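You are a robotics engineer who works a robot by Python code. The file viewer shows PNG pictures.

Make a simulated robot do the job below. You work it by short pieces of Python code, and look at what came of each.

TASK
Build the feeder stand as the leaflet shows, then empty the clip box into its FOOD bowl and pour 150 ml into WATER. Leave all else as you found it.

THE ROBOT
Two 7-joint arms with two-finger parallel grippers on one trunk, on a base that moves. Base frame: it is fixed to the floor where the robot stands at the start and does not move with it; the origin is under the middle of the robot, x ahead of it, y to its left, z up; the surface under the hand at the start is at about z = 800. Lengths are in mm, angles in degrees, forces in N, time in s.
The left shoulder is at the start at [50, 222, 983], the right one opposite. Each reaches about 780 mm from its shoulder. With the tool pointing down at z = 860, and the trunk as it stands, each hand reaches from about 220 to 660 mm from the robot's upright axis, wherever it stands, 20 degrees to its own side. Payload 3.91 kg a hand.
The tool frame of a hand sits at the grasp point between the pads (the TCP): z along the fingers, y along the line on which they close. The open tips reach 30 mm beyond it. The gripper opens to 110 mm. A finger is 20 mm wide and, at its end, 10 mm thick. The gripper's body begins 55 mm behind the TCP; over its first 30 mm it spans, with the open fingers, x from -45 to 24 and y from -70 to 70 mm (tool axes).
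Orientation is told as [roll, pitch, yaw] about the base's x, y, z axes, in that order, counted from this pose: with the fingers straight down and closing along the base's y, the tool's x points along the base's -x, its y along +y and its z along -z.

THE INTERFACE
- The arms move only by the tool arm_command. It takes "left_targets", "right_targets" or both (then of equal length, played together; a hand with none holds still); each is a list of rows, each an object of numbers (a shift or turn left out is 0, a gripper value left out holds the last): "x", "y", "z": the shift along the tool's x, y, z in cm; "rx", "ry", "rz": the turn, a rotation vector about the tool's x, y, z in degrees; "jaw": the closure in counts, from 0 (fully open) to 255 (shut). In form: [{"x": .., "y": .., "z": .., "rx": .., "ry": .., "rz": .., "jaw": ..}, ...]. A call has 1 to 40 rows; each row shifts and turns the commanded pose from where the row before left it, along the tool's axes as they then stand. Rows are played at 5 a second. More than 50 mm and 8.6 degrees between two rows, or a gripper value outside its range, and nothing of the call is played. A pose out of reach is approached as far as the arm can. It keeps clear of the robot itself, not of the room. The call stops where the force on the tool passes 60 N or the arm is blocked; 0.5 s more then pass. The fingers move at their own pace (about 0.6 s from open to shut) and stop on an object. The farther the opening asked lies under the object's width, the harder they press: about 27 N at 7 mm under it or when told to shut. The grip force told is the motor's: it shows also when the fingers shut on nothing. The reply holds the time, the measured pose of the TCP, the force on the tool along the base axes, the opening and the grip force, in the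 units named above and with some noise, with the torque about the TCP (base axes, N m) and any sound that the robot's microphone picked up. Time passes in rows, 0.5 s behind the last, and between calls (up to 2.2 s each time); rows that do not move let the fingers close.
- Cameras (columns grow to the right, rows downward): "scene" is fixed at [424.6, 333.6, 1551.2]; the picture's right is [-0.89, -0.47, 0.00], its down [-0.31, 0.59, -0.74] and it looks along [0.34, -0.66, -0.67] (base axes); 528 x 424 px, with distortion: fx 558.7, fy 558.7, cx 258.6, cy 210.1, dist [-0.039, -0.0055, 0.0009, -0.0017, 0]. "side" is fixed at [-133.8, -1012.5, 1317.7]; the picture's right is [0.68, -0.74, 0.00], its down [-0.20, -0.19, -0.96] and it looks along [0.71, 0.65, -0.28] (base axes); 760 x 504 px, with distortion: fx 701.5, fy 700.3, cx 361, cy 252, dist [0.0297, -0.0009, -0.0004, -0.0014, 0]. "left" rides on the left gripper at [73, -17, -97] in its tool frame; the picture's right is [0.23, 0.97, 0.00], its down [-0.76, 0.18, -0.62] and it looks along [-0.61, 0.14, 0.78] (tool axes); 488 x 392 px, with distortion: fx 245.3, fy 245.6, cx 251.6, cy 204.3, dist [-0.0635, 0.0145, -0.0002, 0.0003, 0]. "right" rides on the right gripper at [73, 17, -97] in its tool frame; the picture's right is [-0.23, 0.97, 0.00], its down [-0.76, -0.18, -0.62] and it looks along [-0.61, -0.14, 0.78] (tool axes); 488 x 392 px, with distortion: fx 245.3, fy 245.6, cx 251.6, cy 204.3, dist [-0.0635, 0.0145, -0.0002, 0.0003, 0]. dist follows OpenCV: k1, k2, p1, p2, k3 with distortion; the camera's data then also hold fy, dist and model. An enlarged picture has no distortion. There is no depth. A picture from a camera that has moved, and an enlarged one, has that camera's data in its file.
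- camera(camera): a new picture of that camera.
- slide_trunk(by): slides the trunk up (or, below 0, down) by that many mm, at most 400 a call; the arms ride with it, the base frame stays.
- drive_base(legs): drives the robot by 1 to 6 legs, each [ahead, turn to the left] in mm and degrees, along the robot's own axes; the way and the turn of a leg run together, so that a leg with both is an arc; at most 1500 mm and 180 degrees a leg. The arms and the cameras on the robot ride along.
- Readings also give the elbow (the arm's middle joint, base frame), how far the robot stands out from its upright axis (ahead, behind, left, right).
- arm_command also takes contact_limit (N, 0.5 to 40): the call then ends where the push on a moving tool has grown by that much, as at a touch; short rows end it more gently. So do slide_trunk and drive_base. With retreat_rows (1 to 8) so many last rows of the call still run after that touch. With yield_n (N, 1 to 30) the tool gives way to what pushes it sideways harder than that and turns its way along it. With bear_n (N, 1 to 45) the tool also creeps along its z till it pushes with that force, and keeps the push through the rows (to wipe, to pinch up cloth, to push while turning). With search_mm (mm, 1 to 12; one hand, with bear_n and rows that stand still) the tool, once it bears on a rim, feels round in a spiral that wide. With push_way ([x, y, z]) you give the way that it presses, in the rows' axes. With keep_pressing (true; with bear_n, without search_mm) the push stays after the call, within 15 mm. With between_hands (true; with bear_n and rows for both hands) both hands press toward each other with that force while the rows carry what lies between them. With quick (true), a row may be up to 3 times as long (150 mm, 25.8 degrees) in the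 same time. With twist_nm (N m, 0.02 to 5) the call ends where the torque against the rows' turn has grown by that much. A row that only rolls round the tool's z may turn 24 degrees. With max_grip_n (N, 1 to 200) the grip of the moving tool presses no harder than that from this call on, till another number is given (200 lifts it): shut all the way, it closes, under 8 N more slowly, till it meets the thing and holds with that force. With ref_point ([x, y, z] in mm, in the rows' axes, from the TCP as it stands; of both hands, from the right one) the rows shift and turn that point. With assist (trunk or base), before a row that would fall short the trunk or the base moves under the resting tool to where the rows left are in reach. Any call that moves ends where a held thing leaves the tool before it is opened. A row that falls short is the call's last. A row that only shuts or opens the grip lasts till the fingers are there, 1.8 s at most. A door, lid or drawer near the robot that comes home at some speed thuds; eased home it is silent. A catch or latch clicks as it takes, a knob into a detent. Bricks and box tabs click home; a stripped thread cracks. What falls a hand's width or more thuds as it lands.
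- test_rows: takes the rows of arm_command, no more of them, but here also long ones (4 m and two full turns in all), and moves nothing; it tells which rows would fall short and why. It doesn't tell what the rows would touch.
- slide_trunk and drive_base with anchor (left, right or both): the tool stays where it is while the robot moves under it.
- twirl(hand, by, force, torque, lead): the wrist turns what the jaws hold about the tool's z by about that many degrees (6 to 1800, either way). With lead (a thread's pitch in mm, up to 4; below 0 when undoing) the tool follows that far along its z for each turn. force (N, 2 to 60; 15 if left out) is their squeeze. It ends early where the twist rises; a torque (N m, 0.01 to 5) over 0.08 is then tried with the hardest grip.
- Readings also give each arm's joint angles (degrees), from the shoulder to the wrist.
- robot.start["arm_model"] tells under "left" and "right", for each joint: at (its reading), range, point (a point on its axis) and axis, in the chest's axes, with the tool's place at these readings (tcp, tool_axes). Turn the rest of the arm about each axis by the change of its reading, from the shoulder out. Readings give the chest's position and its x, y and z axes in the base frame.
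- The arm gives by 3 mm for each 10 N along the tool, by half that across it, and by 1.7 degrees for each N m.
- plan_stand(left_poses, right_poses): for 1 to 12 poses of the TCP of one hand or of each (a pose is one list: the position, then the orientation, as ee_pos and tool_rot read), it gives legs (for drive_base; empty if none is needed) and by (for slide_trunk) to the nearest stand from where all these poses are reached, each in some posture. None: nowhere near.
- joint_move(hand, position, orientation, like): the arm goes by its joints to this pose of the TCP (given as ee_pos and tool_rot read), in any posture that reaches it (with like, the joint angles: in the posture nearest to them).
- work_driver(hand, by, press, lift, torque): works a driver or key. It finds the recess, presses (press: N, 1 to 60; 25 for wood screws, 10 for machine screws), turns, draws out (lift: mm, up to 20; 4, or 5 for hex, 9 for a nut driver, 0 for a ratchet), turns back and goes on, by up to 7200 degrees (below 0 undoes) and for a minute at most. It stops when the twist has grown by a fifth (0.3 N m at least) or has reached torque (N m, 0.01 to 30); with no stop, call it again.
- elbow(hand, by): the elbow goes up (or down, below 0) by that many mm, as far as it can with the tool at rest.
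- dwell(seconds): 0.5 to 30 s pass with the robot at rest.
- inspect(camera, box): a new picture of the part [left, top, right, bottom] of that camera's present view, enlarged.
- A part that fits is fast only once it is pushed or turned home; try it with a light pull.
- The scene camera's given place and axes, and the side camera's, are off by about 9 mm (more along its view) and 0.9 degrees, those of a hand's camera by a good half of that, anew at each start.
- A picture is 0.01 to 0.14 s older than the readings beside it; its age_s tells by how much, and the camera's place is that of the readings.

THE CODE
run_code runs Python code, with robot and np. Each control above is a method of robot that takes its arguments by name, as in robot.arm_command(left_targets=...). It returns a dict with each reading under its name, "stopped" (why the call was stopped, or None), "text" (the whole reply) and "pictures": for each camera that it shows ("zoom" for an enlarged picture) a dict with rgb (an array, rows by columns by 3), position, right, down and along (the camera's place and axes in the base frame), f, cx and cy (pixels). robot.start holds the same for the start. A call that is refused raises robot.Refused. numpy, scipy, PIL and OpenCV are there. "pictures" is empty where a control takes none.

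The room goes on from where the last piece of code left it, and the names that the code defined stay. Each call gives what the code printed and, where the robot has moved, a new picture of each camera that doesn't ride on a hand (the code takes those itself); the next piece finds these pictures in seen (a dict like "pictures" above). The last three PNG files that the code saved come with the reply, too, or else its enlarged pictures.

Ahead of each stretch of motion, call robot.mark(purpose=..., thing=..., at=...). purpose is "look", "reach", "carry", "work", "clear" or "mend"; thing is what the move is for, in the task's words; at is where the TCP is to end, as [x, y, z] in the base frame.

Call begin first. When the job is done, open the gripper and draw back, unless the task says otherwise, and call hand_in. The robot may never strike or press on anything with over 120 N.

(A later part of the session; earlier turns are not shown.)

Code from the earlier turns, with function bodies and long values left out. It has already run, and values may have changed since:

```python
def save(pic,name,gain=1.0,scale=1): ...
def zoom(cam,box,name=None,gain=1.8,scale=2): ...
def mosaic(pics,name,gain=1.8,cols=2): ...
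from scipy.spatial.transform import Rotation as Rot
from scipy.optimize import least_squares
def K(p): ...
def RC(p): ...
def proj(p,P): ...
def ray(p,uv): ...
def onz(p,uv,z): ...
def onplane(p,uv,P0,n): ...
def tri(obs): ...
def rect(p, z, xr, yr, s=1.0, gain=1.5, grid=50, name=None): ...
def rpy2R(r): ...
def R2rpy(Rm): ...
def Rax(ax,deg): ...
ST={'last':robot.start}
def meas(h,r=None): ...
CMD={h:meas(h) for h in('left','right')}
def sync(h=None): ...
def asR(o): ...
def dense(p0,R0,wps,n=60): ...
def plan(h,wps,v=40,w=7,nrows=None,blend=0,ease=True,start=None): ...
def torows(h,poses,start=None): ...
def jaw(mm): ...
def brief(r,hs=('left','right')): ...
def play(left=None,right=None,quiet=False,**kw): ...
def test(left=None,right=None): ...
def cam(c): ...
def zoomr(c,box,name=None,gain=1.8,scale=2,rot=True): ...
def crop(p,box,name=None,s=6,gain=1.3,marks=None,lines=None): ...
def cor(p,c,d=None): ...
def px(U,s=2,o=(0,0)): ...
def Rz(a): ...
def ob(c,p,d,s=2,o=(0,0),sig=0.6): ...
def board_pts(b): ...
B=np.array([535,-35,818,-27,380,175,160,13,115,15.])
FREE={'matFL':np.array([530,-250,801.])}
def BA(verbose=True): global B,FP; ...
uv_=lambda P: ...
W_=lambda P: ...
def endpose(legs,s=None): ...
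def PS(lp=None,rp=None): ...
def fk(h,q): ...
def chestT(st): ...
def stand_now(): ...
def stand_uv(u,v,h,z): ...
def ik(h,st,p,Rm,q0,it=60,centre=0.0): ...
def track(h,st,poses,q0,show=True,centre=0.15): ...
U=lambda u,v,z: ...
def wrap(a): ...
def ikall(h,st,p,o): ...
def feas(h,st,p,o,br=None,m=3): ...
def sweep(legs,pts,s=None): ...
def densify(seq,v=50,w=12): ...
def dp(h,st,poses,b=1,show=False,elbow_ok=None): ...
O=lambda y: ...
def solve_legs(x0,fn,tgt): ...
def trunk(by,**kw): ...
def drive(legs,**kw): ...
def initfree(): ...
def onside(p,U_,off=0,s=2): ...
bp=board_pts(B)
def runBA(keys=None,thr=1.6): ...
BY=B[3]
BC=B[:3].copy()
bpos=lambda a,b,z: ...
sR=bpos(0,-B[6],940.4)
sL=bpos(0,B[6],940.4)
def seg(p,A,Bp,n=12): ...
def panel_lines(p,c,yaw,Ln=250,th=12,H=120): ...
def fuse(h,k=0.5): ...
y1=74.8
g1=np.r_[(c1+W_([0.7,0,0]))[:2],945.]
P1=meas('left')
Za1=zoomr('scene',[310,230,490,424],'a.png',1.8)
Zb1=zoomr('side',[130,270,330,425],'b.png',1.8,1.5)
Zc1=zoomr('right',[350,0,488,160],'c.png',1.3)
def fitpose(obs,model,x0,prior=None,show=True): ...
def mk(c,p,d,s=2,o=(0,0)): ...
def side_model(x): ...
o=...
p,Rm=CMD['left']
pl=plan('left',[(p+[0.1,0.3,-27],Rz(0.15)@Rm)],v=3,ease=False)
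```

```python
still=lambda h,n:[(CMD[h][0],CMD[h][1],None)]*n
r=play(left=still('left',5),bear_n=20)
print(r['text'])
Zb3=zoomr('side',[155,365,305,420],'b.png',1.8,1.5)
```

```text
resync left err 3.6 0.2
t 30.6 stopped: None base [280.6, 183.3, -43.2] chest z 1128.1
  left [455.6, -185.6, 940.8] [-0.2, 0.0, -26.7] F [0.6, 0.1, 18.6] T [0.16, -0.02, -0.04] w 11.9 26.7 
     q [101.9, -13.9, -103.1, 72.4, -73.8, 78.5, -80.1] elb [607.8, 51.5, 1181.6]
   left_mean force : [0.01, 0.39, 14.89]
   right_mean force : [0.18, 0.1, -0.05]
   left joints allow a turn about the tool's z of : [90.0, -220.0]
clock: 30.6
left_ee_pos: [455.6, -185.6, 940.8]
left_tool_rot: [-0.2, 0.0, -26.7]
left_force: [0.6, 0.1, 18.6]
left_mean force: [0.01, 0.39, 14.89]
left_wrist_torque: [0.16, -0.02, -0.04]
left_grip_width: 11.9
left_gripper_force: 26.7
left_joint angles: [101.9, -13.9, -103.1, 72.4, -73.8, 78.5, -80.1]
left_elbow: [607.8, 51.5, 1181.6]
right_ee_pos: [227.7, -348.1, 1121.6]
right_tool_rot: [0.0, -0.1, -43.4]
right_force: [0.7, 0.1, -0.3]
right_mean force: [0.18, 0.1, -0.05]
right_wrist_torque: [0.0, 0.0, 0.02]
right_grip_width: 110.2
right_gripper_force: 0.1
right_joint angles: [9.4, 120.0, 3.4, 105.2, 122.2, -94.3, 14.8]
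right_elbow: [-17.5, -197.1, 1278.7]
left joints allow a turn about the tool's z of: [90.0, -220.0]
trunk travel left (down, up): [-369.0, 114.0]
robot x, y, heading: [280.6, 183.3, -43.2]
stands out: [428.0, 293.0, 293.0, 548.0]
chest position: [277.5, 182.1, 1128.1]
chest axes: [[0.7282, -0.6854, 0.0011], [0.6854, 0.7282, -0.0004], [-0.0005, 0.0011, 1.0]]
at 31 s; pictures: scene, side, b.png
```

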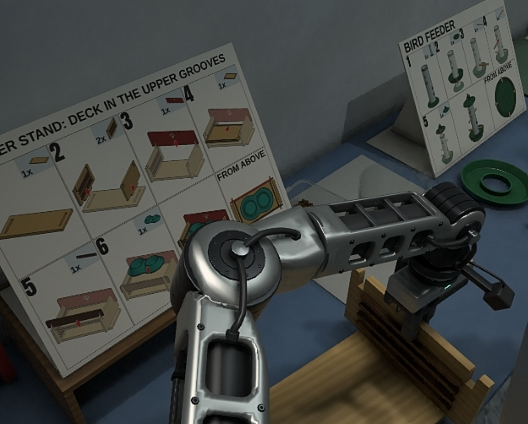

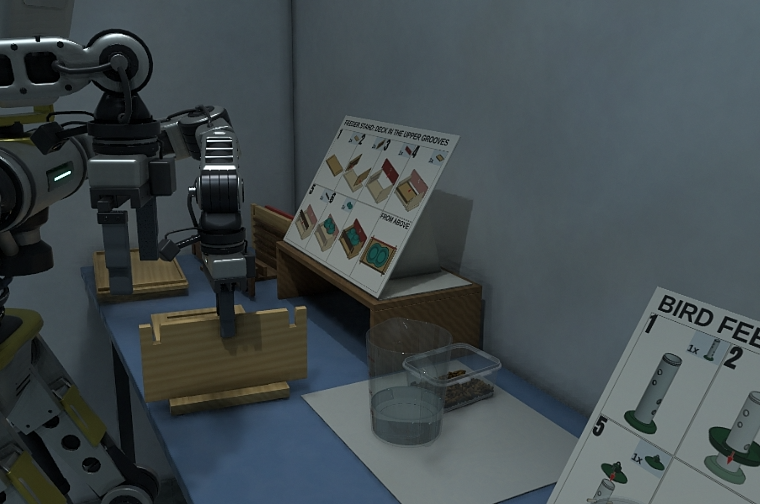

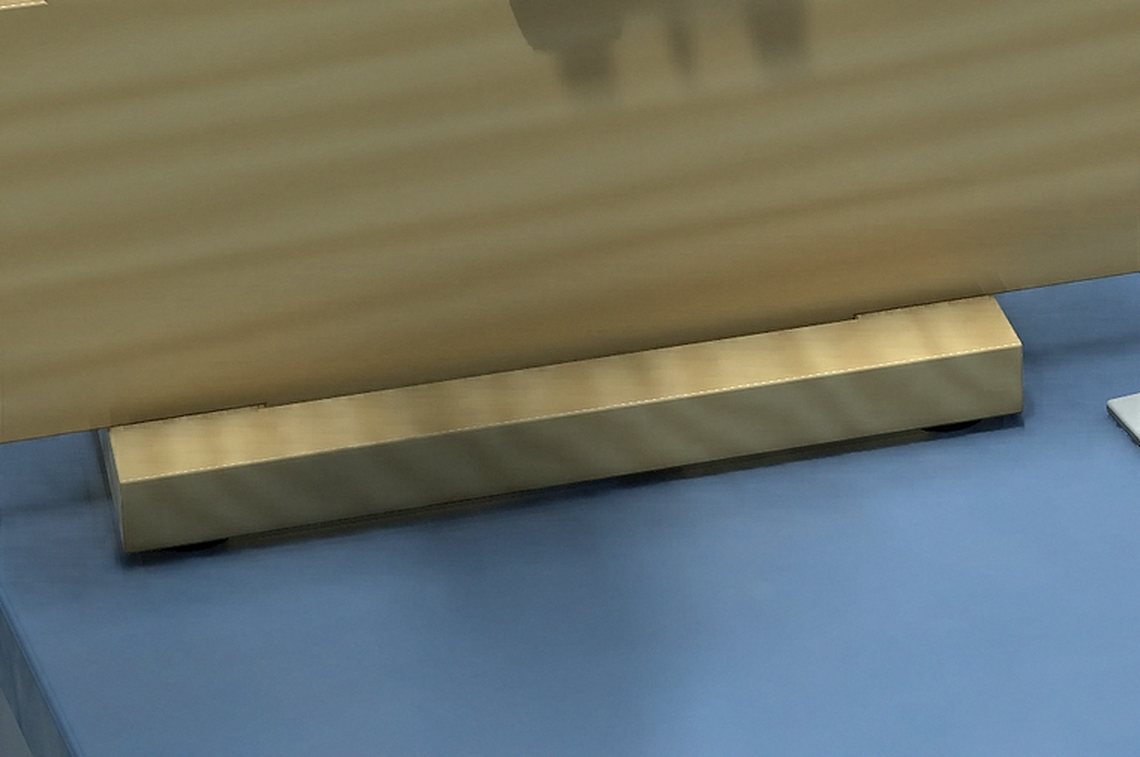

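```python
Zq=zoomr('side',[165,380,215,413],None); crop(Zq,[200,100,560,400],'a.png',3,2.0)
Zq2=zoomr('side',[245,370,295,403],None); crop(Zq2,[200,100,560,400],'b.png',3,2.0)
Zq3=zoomr('right',[385,10,465,125],'c.png',1.5)
print(Zq['f'])
```

```text
10663.2
at 31 s; pictures: a.png, b.png, c.png
```

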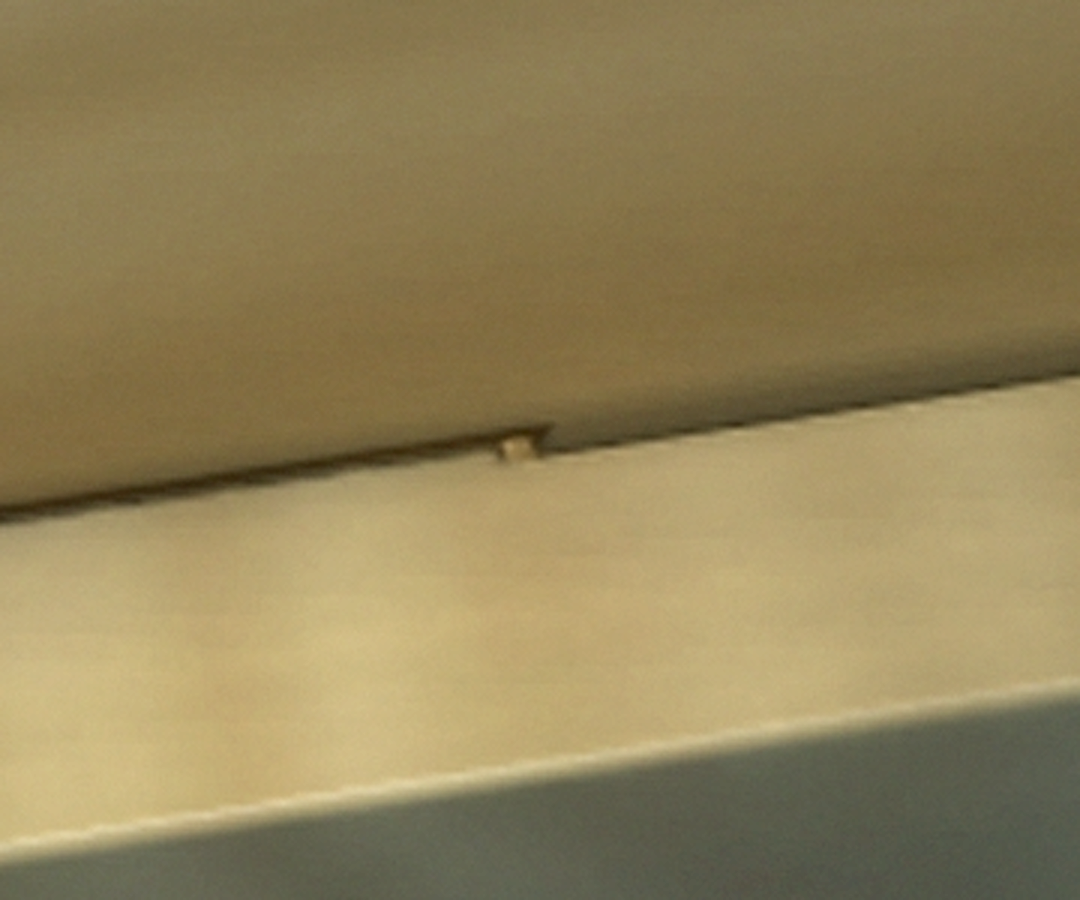

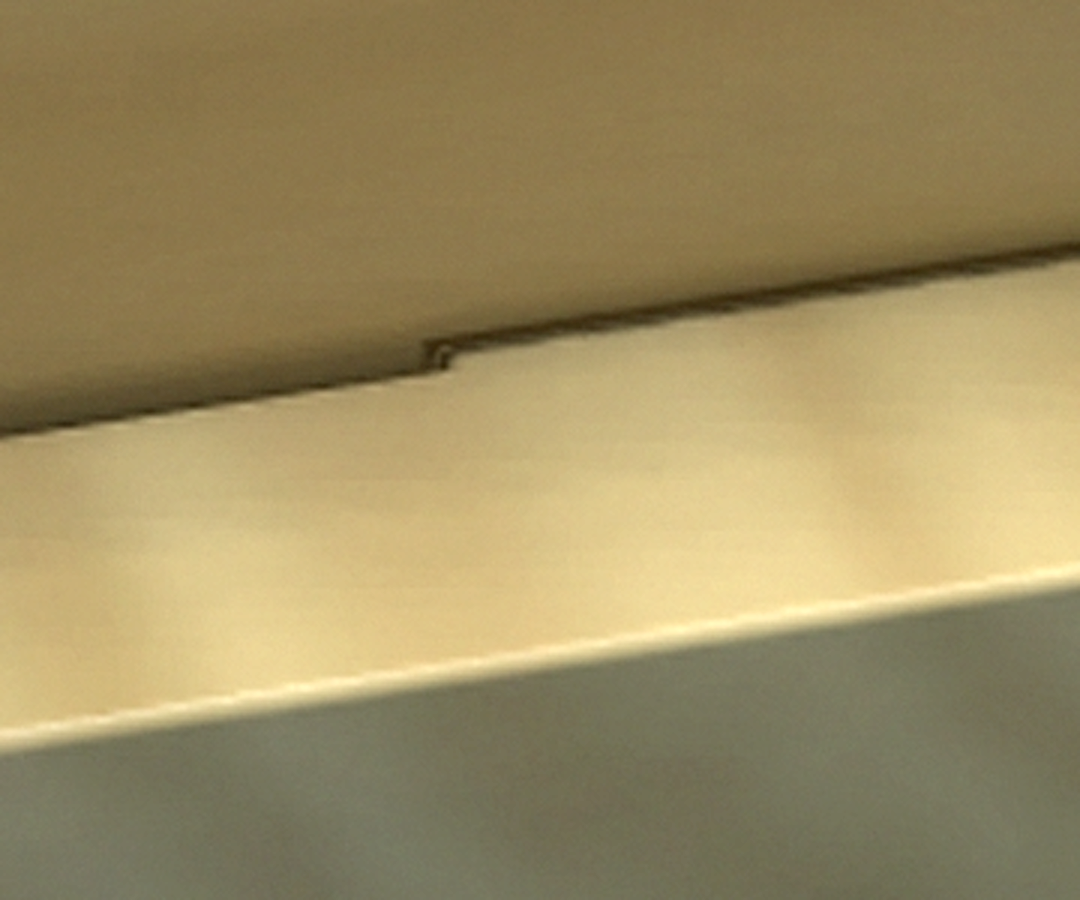

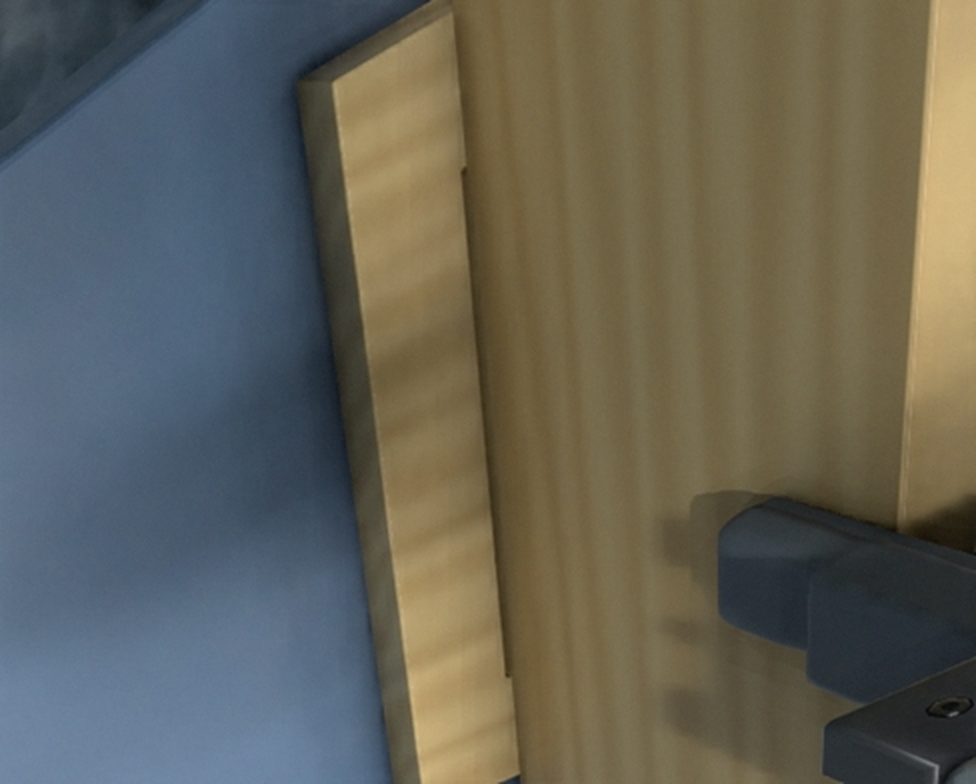

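```python
p,Rm=CMD['left']
r=play(left=[(p+[0,0,2.0],Rm,None)]*4)
Zq=zoomr('side',[155,365,305,420],'b.png',1.8,1.5)
```

```text
t 31.5 stopped: None base [280.6, 183.3, -43.2] chest z 1128.0
  left [455.8, -185.3, 940.8] [-0.3, 0.0, -26.7] F [-0.4, 0.2, 10.3] T [0.02, 0.02, -0.02] w 11.9 27.4 
     q [101.9, -13.7, -103.1, 72.8, -73.9, 78.3, -80.0] elb [609.3, 54.3, 1181.5]
   left_mean force : [-1.24, -0.04, 10.81]
   right_mean force : [0.07, -0.13, -0.27]
   left joints allow a turn about the tool's z of : [90.0, -220.0]
at 32 s; pictures: scene, side, b.png
```

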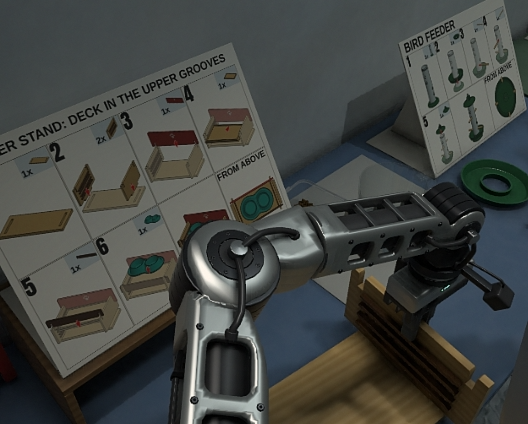

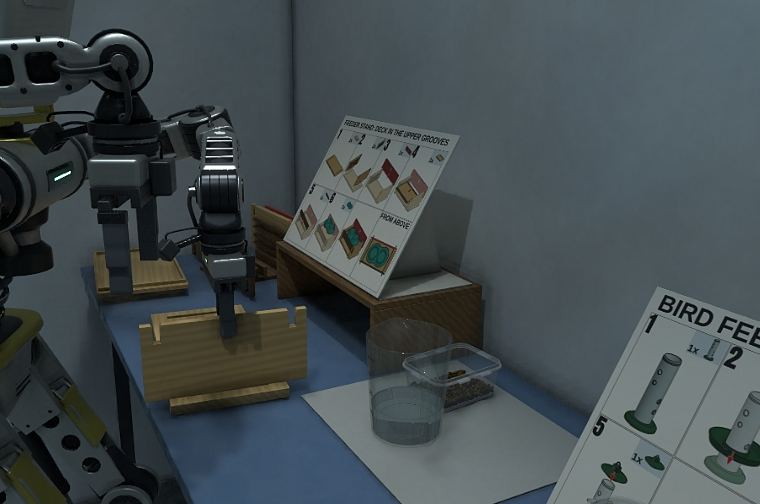

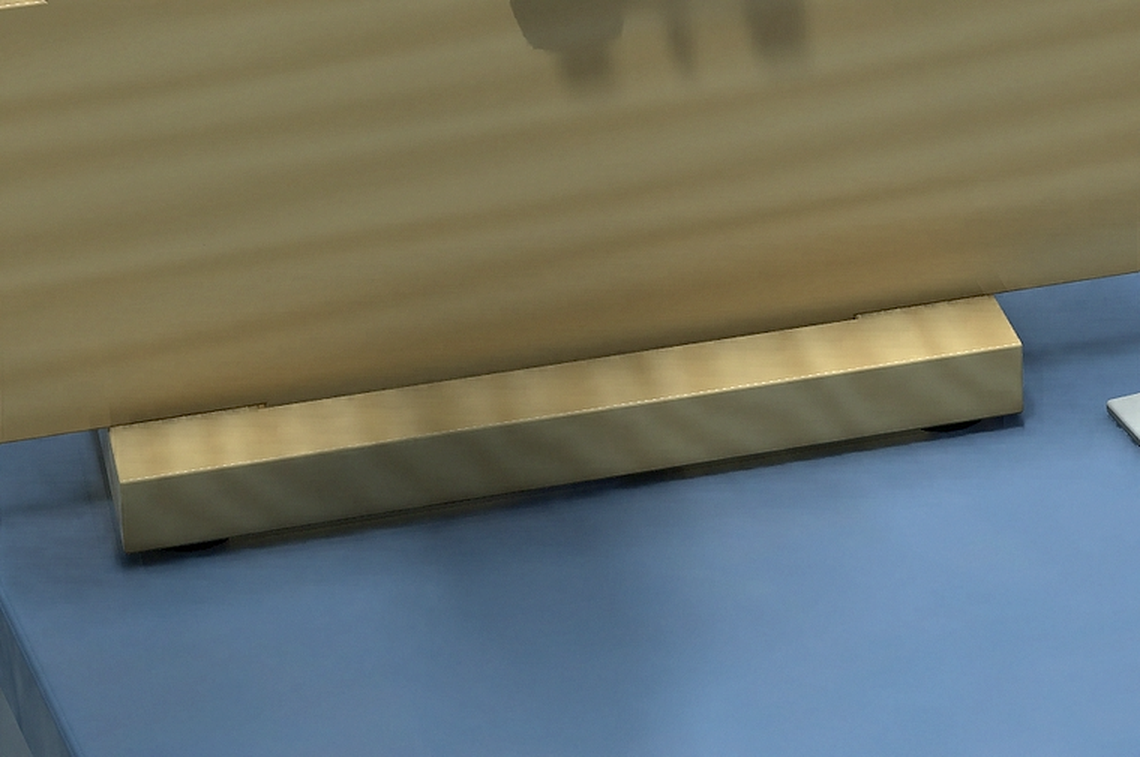

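```python
def syncF(h):
    p,Rm=meas(h); r=ST['last']; F=np.array(r.get(h+'_mean force',r[h+'_force']) if False else r[h+'_force']); Ft=Rm.T@F
    CMD[h]=(p-Rm@(Ft*[0.15,0.15,0.3]),Rm)
p,Rm=meas('left'); CMD['left']=(p-[0,0,3.2],Rm)
r=play(left=[(p+[0,0,0],Rm,None)]+[(p+[0,0,2.5],Rm,None)]*4)
Zq=zoomr('side',[155,365,305,420],'b.png',1.8,1.5)
```

```text
t 32.6 stopped: None base [280.6, 183.3, -43.2] chest z 1127.5
  left [455.7, -185.5, 940.8] [-0.2, 0.0, -26.7] F [-0.9, 0.2, 0.3] T [-0.01, 0.02, 0.0] w 11.9 27.1 
     q [102.0, -13.8, -103.1, 72.7, -73.9, 78.4, -79.9] elb [609.3, 54.3, 1181.5]
   left_mean force : [-0.38, -0.51, -0.06]
   right_mean force : [-0.32, 0.08, -0.02]
   left joints allow a turn about the tool's z of : [90.0, -220.0]
at 33 s; pictures: scene, side, b.png
```

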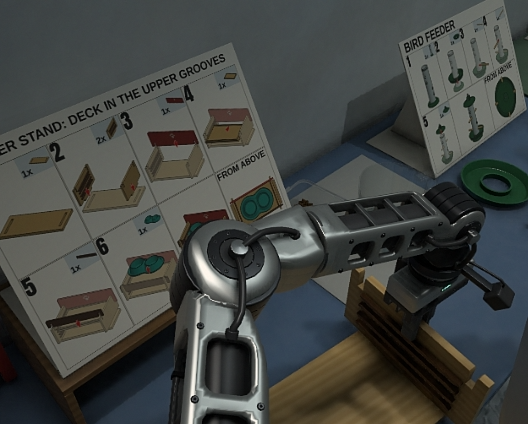

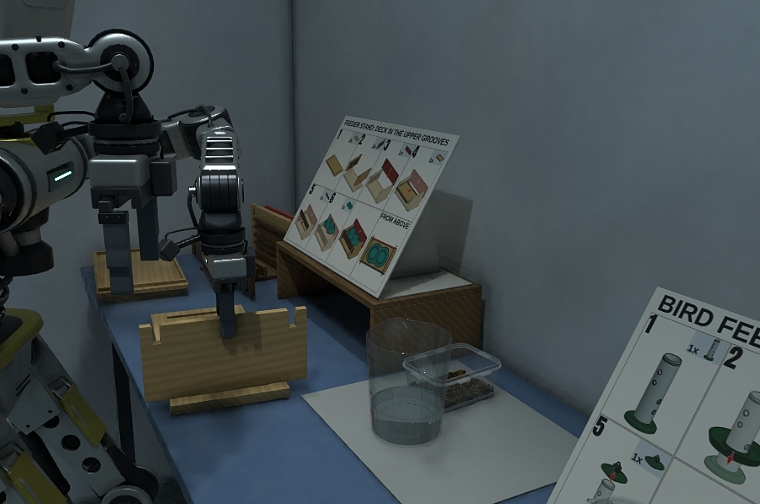

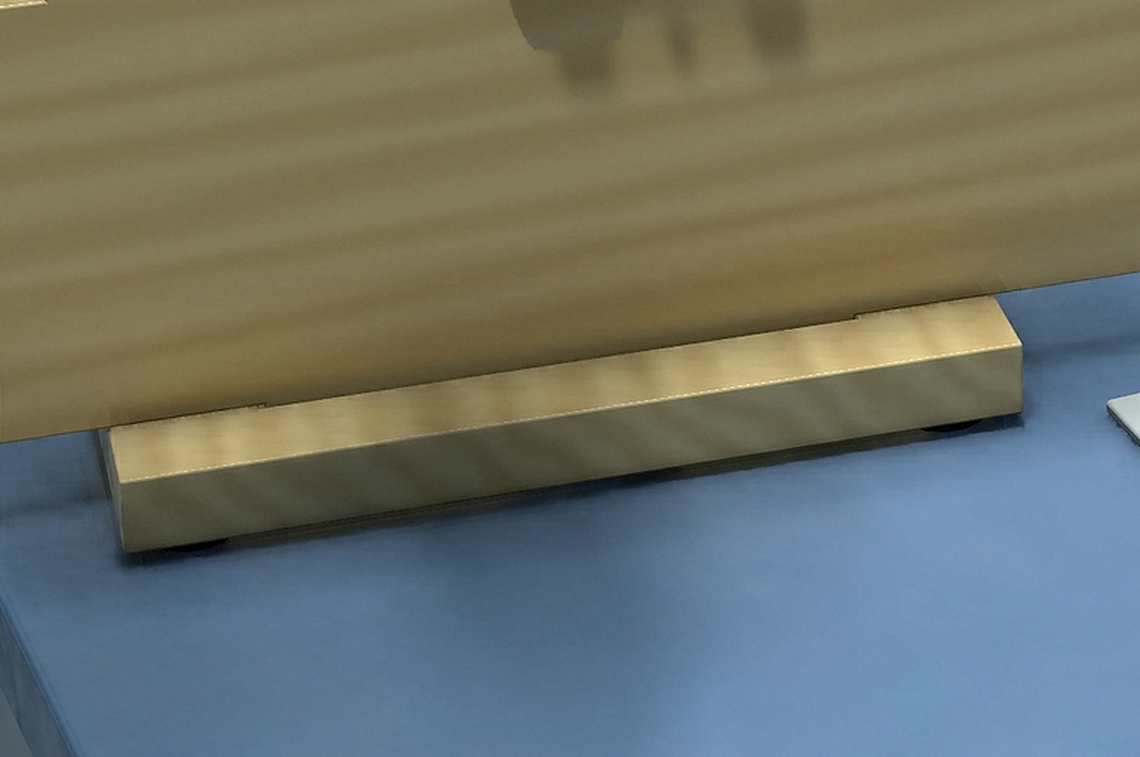

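```python
sync('left'); p,Rm=CMD['left']
r=play(left=[(p+[0,0,3.5],Rm,None)]*4)
Zq=zoomr('side',[155,365,305,420],'b.png',1.8,1.5)
```

```text
t 33.5 stopped: None base [280.6, 183.3, -43.2] chest z 1127.5
  left [454.8, -186.4, 943.5] [-0.2, 0.0, -26.7] F [-0.3, -0.4, -2.0] T [0.02, -0.01, 0.01] w 11.9 27.3 
     q [102.3, -13.7, -102.8, 72.7, -73.7, 78.8, -80.0] elb [610.5, 51.4, 1182.2]
   left_mean force : [-0.11, -0.37, -2.85]
   right_mean force : [0.0, -0.21, -0.11]
   left joints allow a turn about the tool's z of : [90.0, -220.0]
at 34 s; pictures: scene, side, b.png
```

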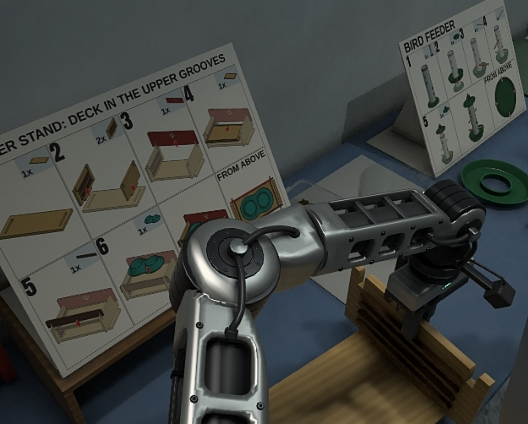

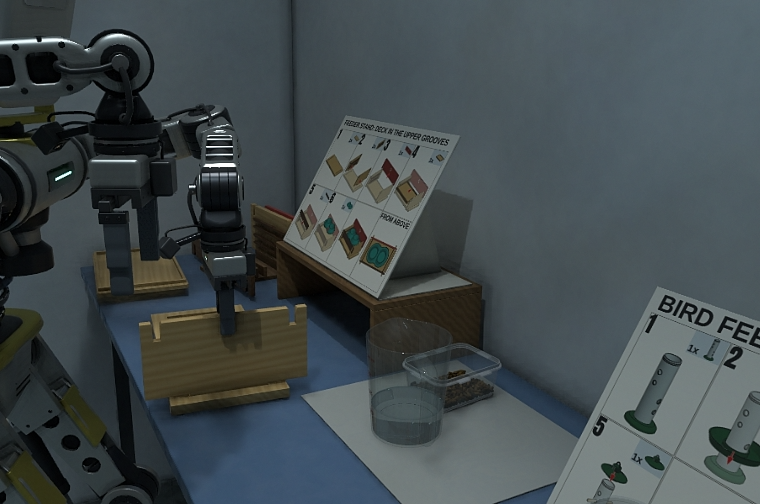

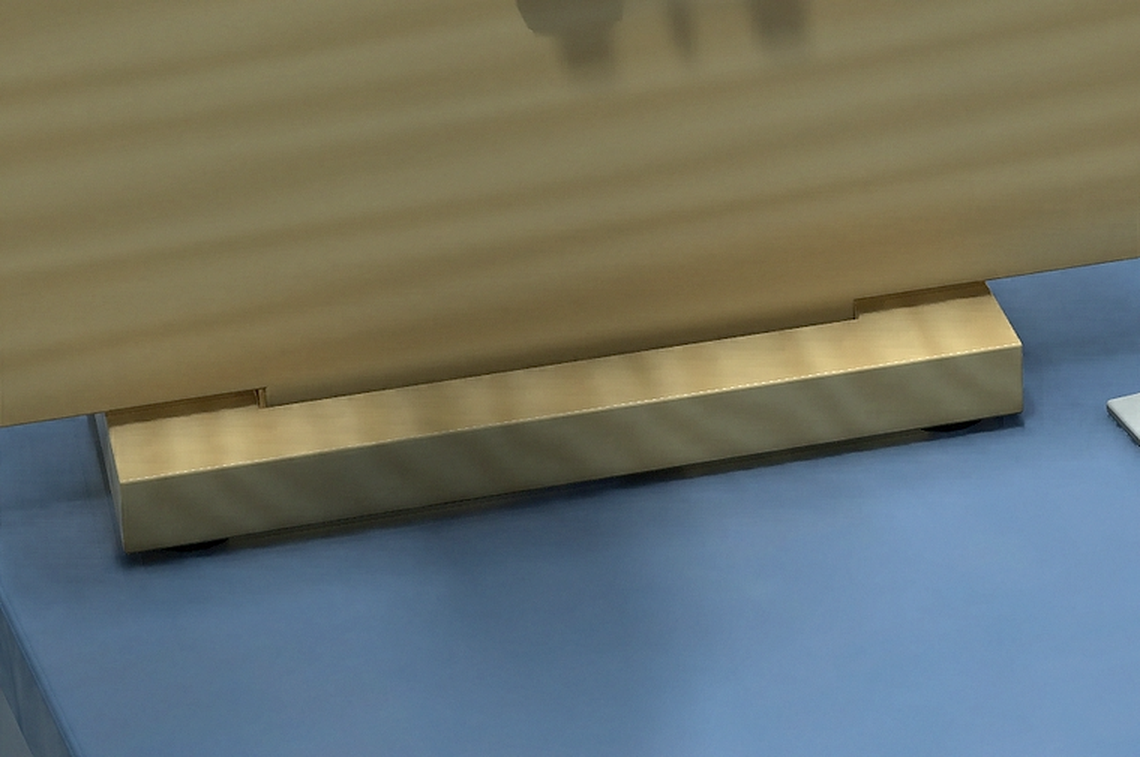

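```python
p,Rm=CMD['left']
r=play(left=[(p-[0,0,3.5],Rm,None)]*7,bear_n=35)
Zq2=zoomr('side',[245,370,295,403],None); crop(Zq2,[200,100,560,400],'b.png',3,2.0)
```

```text
resync left err 0.8 0.1
t 35.1 stopped: None base [280.6, 183.3, -43.2] chest z 1128.6
  left [455.4, -184.8, 940.9] [-0.3, 0.0, -26.7] F [-0.3, 1.2, 31.3] T [0.29, -0.02, -0.05] w 11.9 27.1 
     q [101.7, -13.9, -103.0, 72.3, -74.1, 78.5, -80.2] elb [611.8, 50.7, 1182.0]
   left_mean force : [-0.8, 1.49, 28.3]
   right_mean force : [0.06, 0.22, 0.14]
   left joints allow a turn about the tool's z of : [90.0, -230.0]
at 35 s; pictures: scene, side, b.png
```

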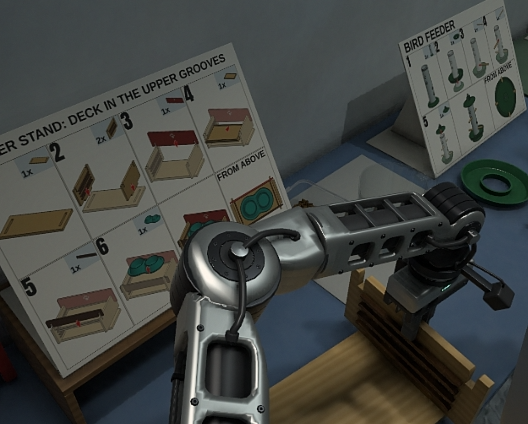

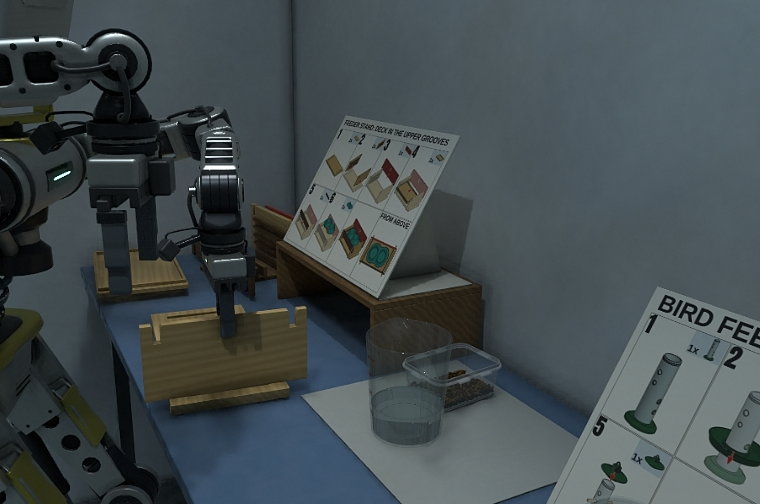

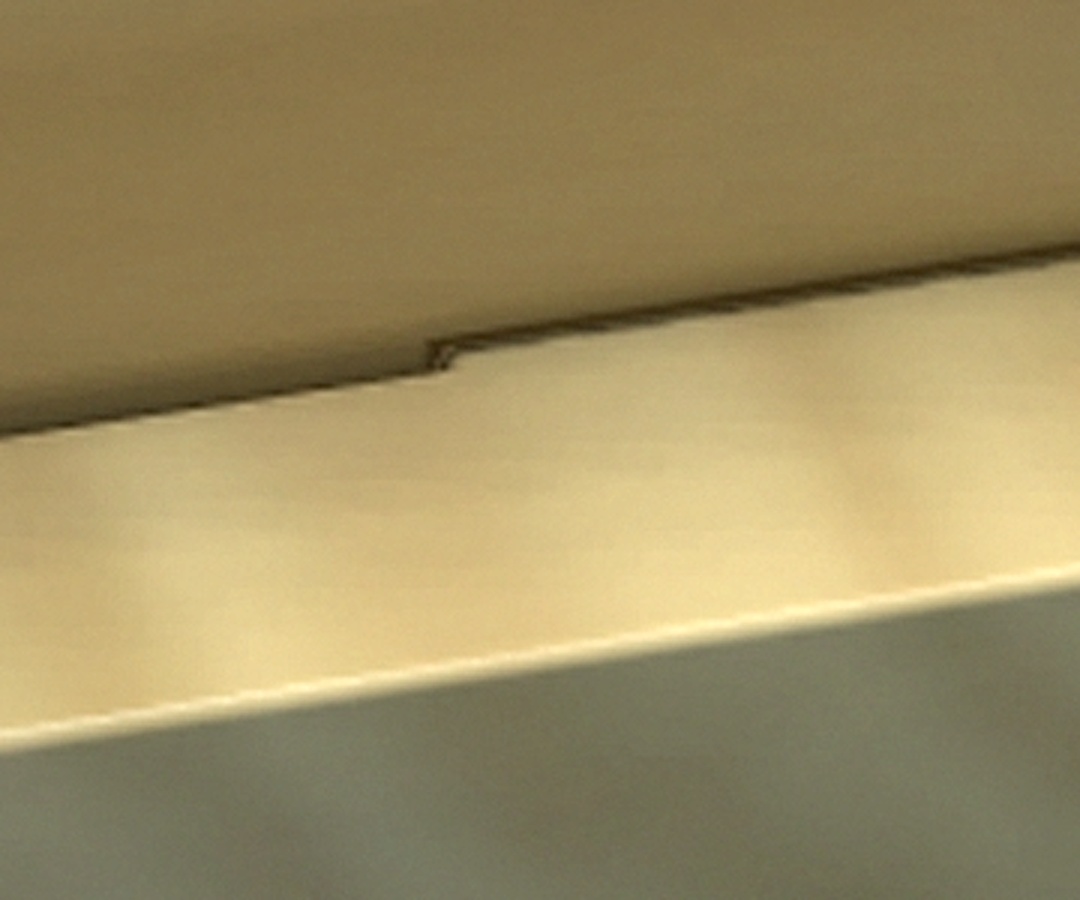

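```python
robot.mark(purpose='clear',thing='first side panel',at=[float(a) for a in sR+[0,0,55]])
r=play(left=still('left',4),bear_n=1.5)
y2=74.8
c2=(FREE['s2BRf']+FREE['s2TLf'])/2+Rz(y2)@np.array([0,-6,0])+W_([1.3,0,0]); g2=np.r_[c2[:2],945.]; print(g2,uv_(g2))
p,Rm=CMD['left']
pl=[(p,Rm,jaw(42))]+plan('left',[(p+[0,0,55],Rm,jaw(42)),(U(620,330,1015),O(45),jaw(42)),(g2+[-8,-20,70],O(y2),jaw(42)),(g2+[0,0,42],O(y2),jaw(42))],v=44,w=8,blend=0.6)
print(len(pl))
t=test(left=pl+plan('left',[(g2,O(y2)),(g2+[0,0,90],O(y2)),(U(650,500,1035),O(90)),(sL+[0,0,45],O(BY+180)),(sL,O(BY+180))],v=48,w=8.4,ease=False,start=pl[-1][:2])[:0])
```

```text
resync left err 0.4 0.2
t 36.1 stopped: None base [280.6, 183.3, -43.2] chest z 1128.2
  left [455.6, -184.5, 941.0] [-0.4, -0.1, -26.9] F [-1.5, 0.2, -1.4] T [-0.1, 0.08, -0.01] w 11.9 26.9 
     q [101.9, -13.5, -102.9, 73.1, -74.1, 78.4, -79.8] elb [610.3, 53.2, 1182.4]
   left_mean force : [-1.18, -0.06, 7.86]
   right_mean force : [-0.13, -0.01, 0.14]
   left joints allow a turn about the tool's z of : [90.0, -230.0]
[955.9 299.5 945. ] [804.2 597.4 945. ]
21
every row is in reach
at 36 s; pictures: scene, side
```

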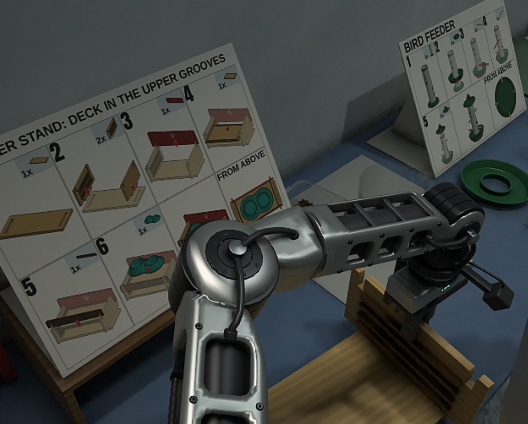

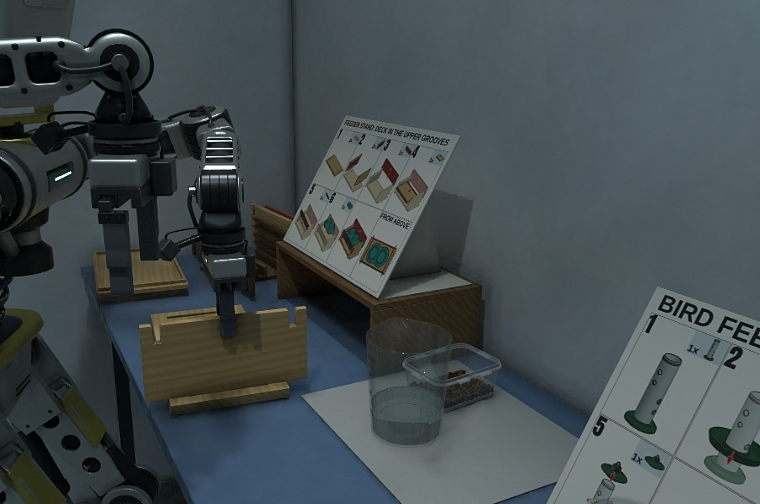

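```python
p,Rm=CMD['left']
r=play(left=[(p,Rm,jaw(42)),(p+[0,0,14],Rm,None),(p+[0,0,45],Rm,None)],quiet=True)
robot.mark(purpose='reach',thing='second side panel',at=[float(a) for a in g2])
pl=plan('left',[(U(620,330,1015),O(45)),(g2+[-8,-20,70],O(y2)),(g2+[0,0,42],O(y2))],v=44,w=8,blend=0.6)
r=play(left=pl); fuse('left')
L7=cam('left'); l7=cor(L7,'left'); c2=np.r_[g2[:2],942]
crop(L7,[0,0,488,300],'a.png',2.5,1.6,lines=panel_lines(l7,c2,y2))
Z7=zoomr('left',[60,0,340,240],'b.png',1.8)
```

```text
resync left err 4.3 0.8
t 41.8 stopped: None base [280.6, 183.3, -43.2] chest z 1127.1
  left [953.4, 301.3, 990.0] [0.0, -0.3, 75.5] F [-0.1, -0.3, -0.1] T [0.01, 0.0, 0.03] w 41.8 0.0 
     q [120.6, 77.8, -118.0, 75.4, -84.8, 93.7, -65.2] elb [719.1, 468.0, 1160.0]
   left joints allow a turn about the tool's z of : [100.0, -230.0]
at 42 s; pictures: scene, side, a.png, b.png
```

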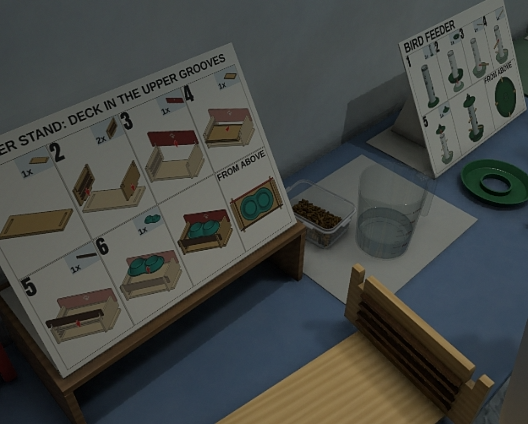

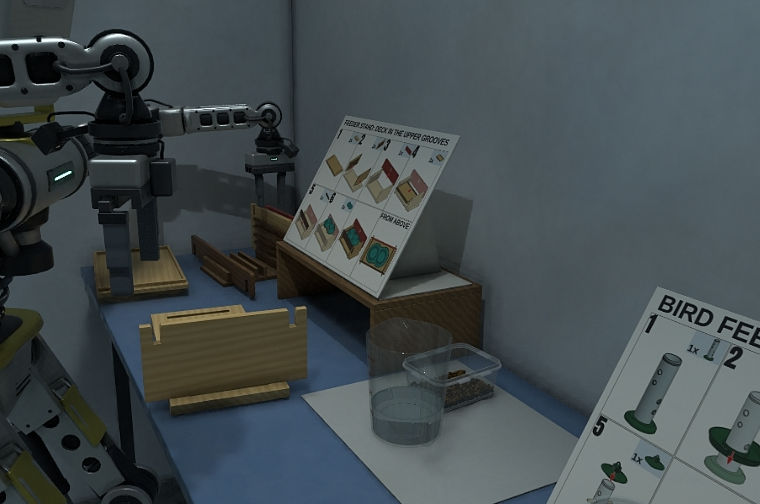

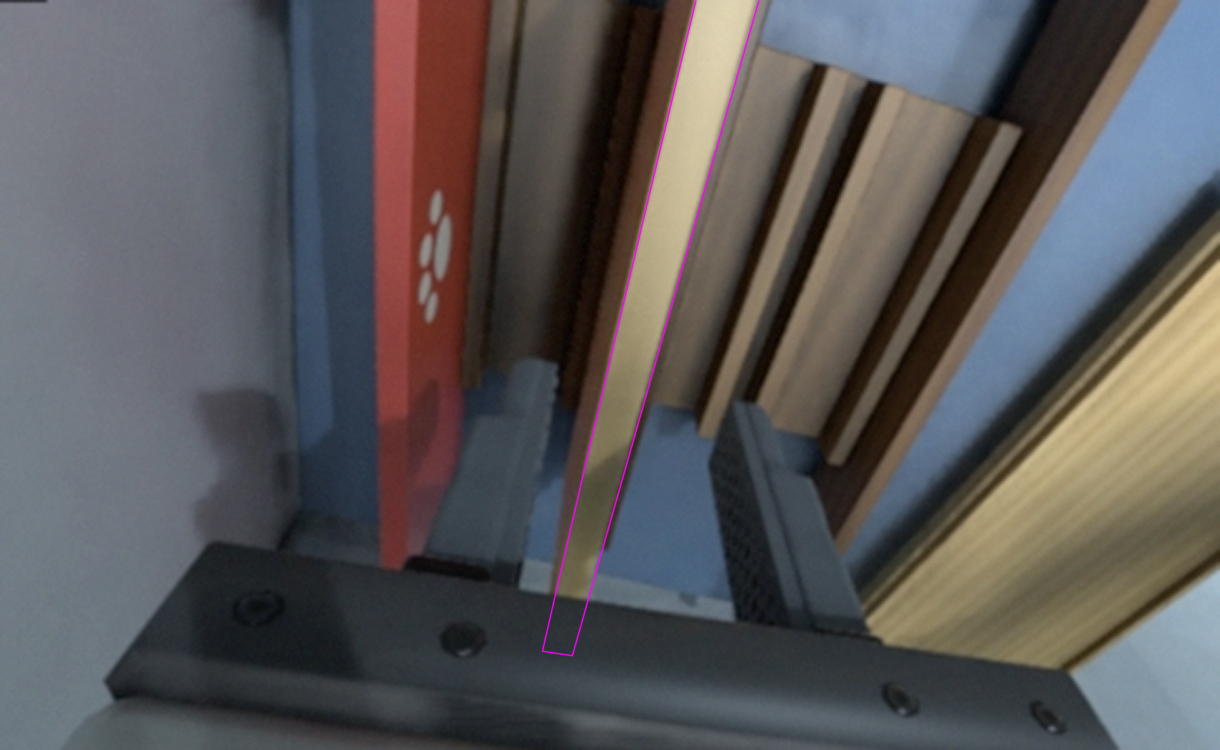

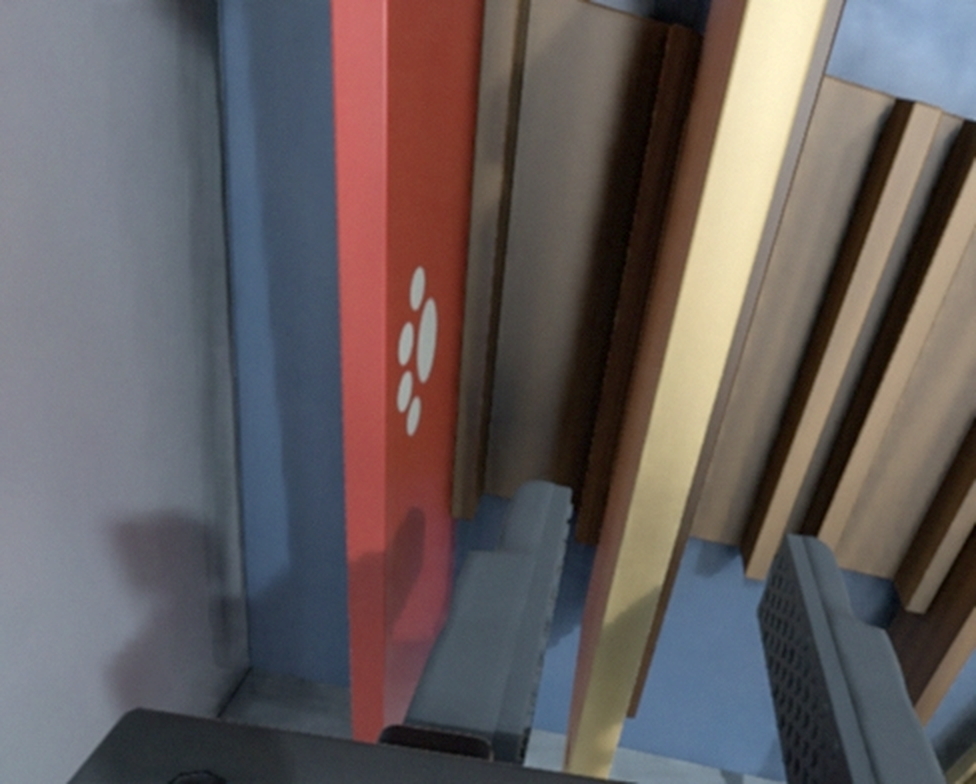

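```python
t=test(left=plan('left',[(g2,O(y2)),(g2+[0,0,90],O(y2)),(U(660,540,1035),O(80)),(U(575,400,1010),O(125)),(sL+[0,0,45],O(BY+180)),(sL,O(BY+180))],v=48,w=8.4,ease=False))
pl=plan('left',[(g2,O(y2))],v=25)
pl+=[(g2,rpy2R(O(y2)),255)]
r=play(left=pl); G2=meas('left')
```

```text
every row is in reach
t 43.4 stopped: None base [280.6, 183.3, -43.2] chest z 1127.1
  left [955.7, 300.0, 946.8] [-0.2, -0.1, 74.7] F [0.9, 0.1, 1.0] T [-0.05, -0.01, -0.02] w 11.8 27.2 
     q [114.6, 78.1, -119.1, 76.0, -84.2, 86.3, -65.6] elb [721.4, 467.8, 1151.4]
   left joints allow a turn about the tool's z of : [100.0, -240.0]
at 43 s; pictures: scene, side
```

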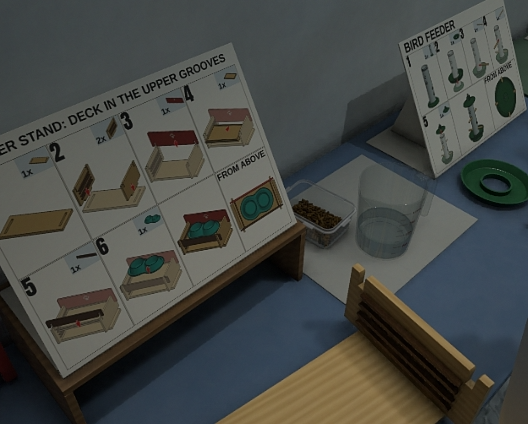

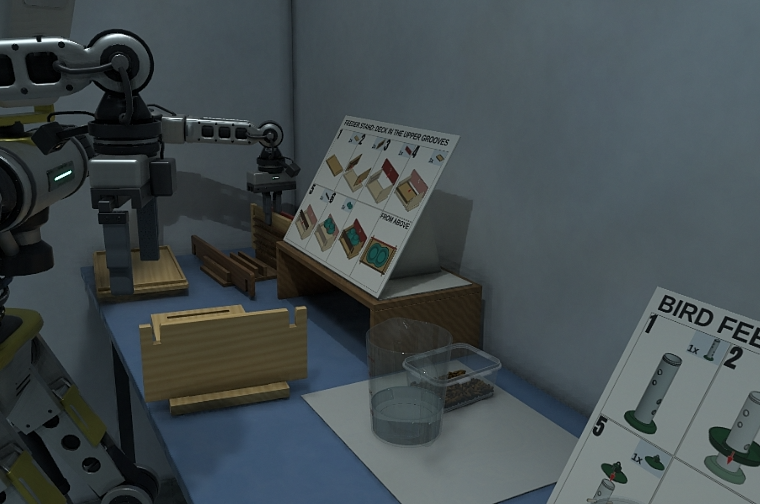

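```python
CMD['left']=(CMD['left'][0]+[0,0,1.2],CMD['left'][1]); g2=CMD['left'][0].copy()
sL=bpos(0,B[6],942.2)
robot.mark(purpose='carry',thing='second side panel to the left slot',at=[float(a) for a in sL])
pl=plan('left',[(g2+[0,0,40],O(y2))],v=14,ease=False)
pl+=plan('left',[(g2+[0,0,92],O(y2)),(U(660,540,1037),O(80)),(U(575,400,1015),O(125)),(sL+[0,0,42],O(BY+180)),(sL+[0,0,24],O(BY+180))],v=36,w=7,blend=0.7,start=pl[-1][:2])
print(len(pl)); r=play(left=pl)
P2=meas('left')
Zb1=zoomr('side',[130,215,270,335],'b.png',1.8,1.5)
Zc1=zoomr('left',[150,0,420,260],'c.png',1.5)
Za1=zoomr('right',[350,0,488,160],'a.png',1.3)
```

```text
22
  resync left err 4.1 0.3
t 48.2 stopped: None base [280.6, 183.3, -43.2] chest z 1126.7
  left [607.2, 124.3, 965.8] [0.1, -0.1, 152.9] F [-0.3, 0.5, -2.8] T [0.0, 0.01, 0.01] w 12.0 27.0 
     q [123.9, 54.5, -118.6, 140.9, -77.6, 75.4, 96.0] elb [744.0, 369.4, 1221.5]
   left joints allow a turn about the tool's z of : [270.0, -80.0]
at 48 s; pictures: scene, side, b.png, c.png, a.png
```

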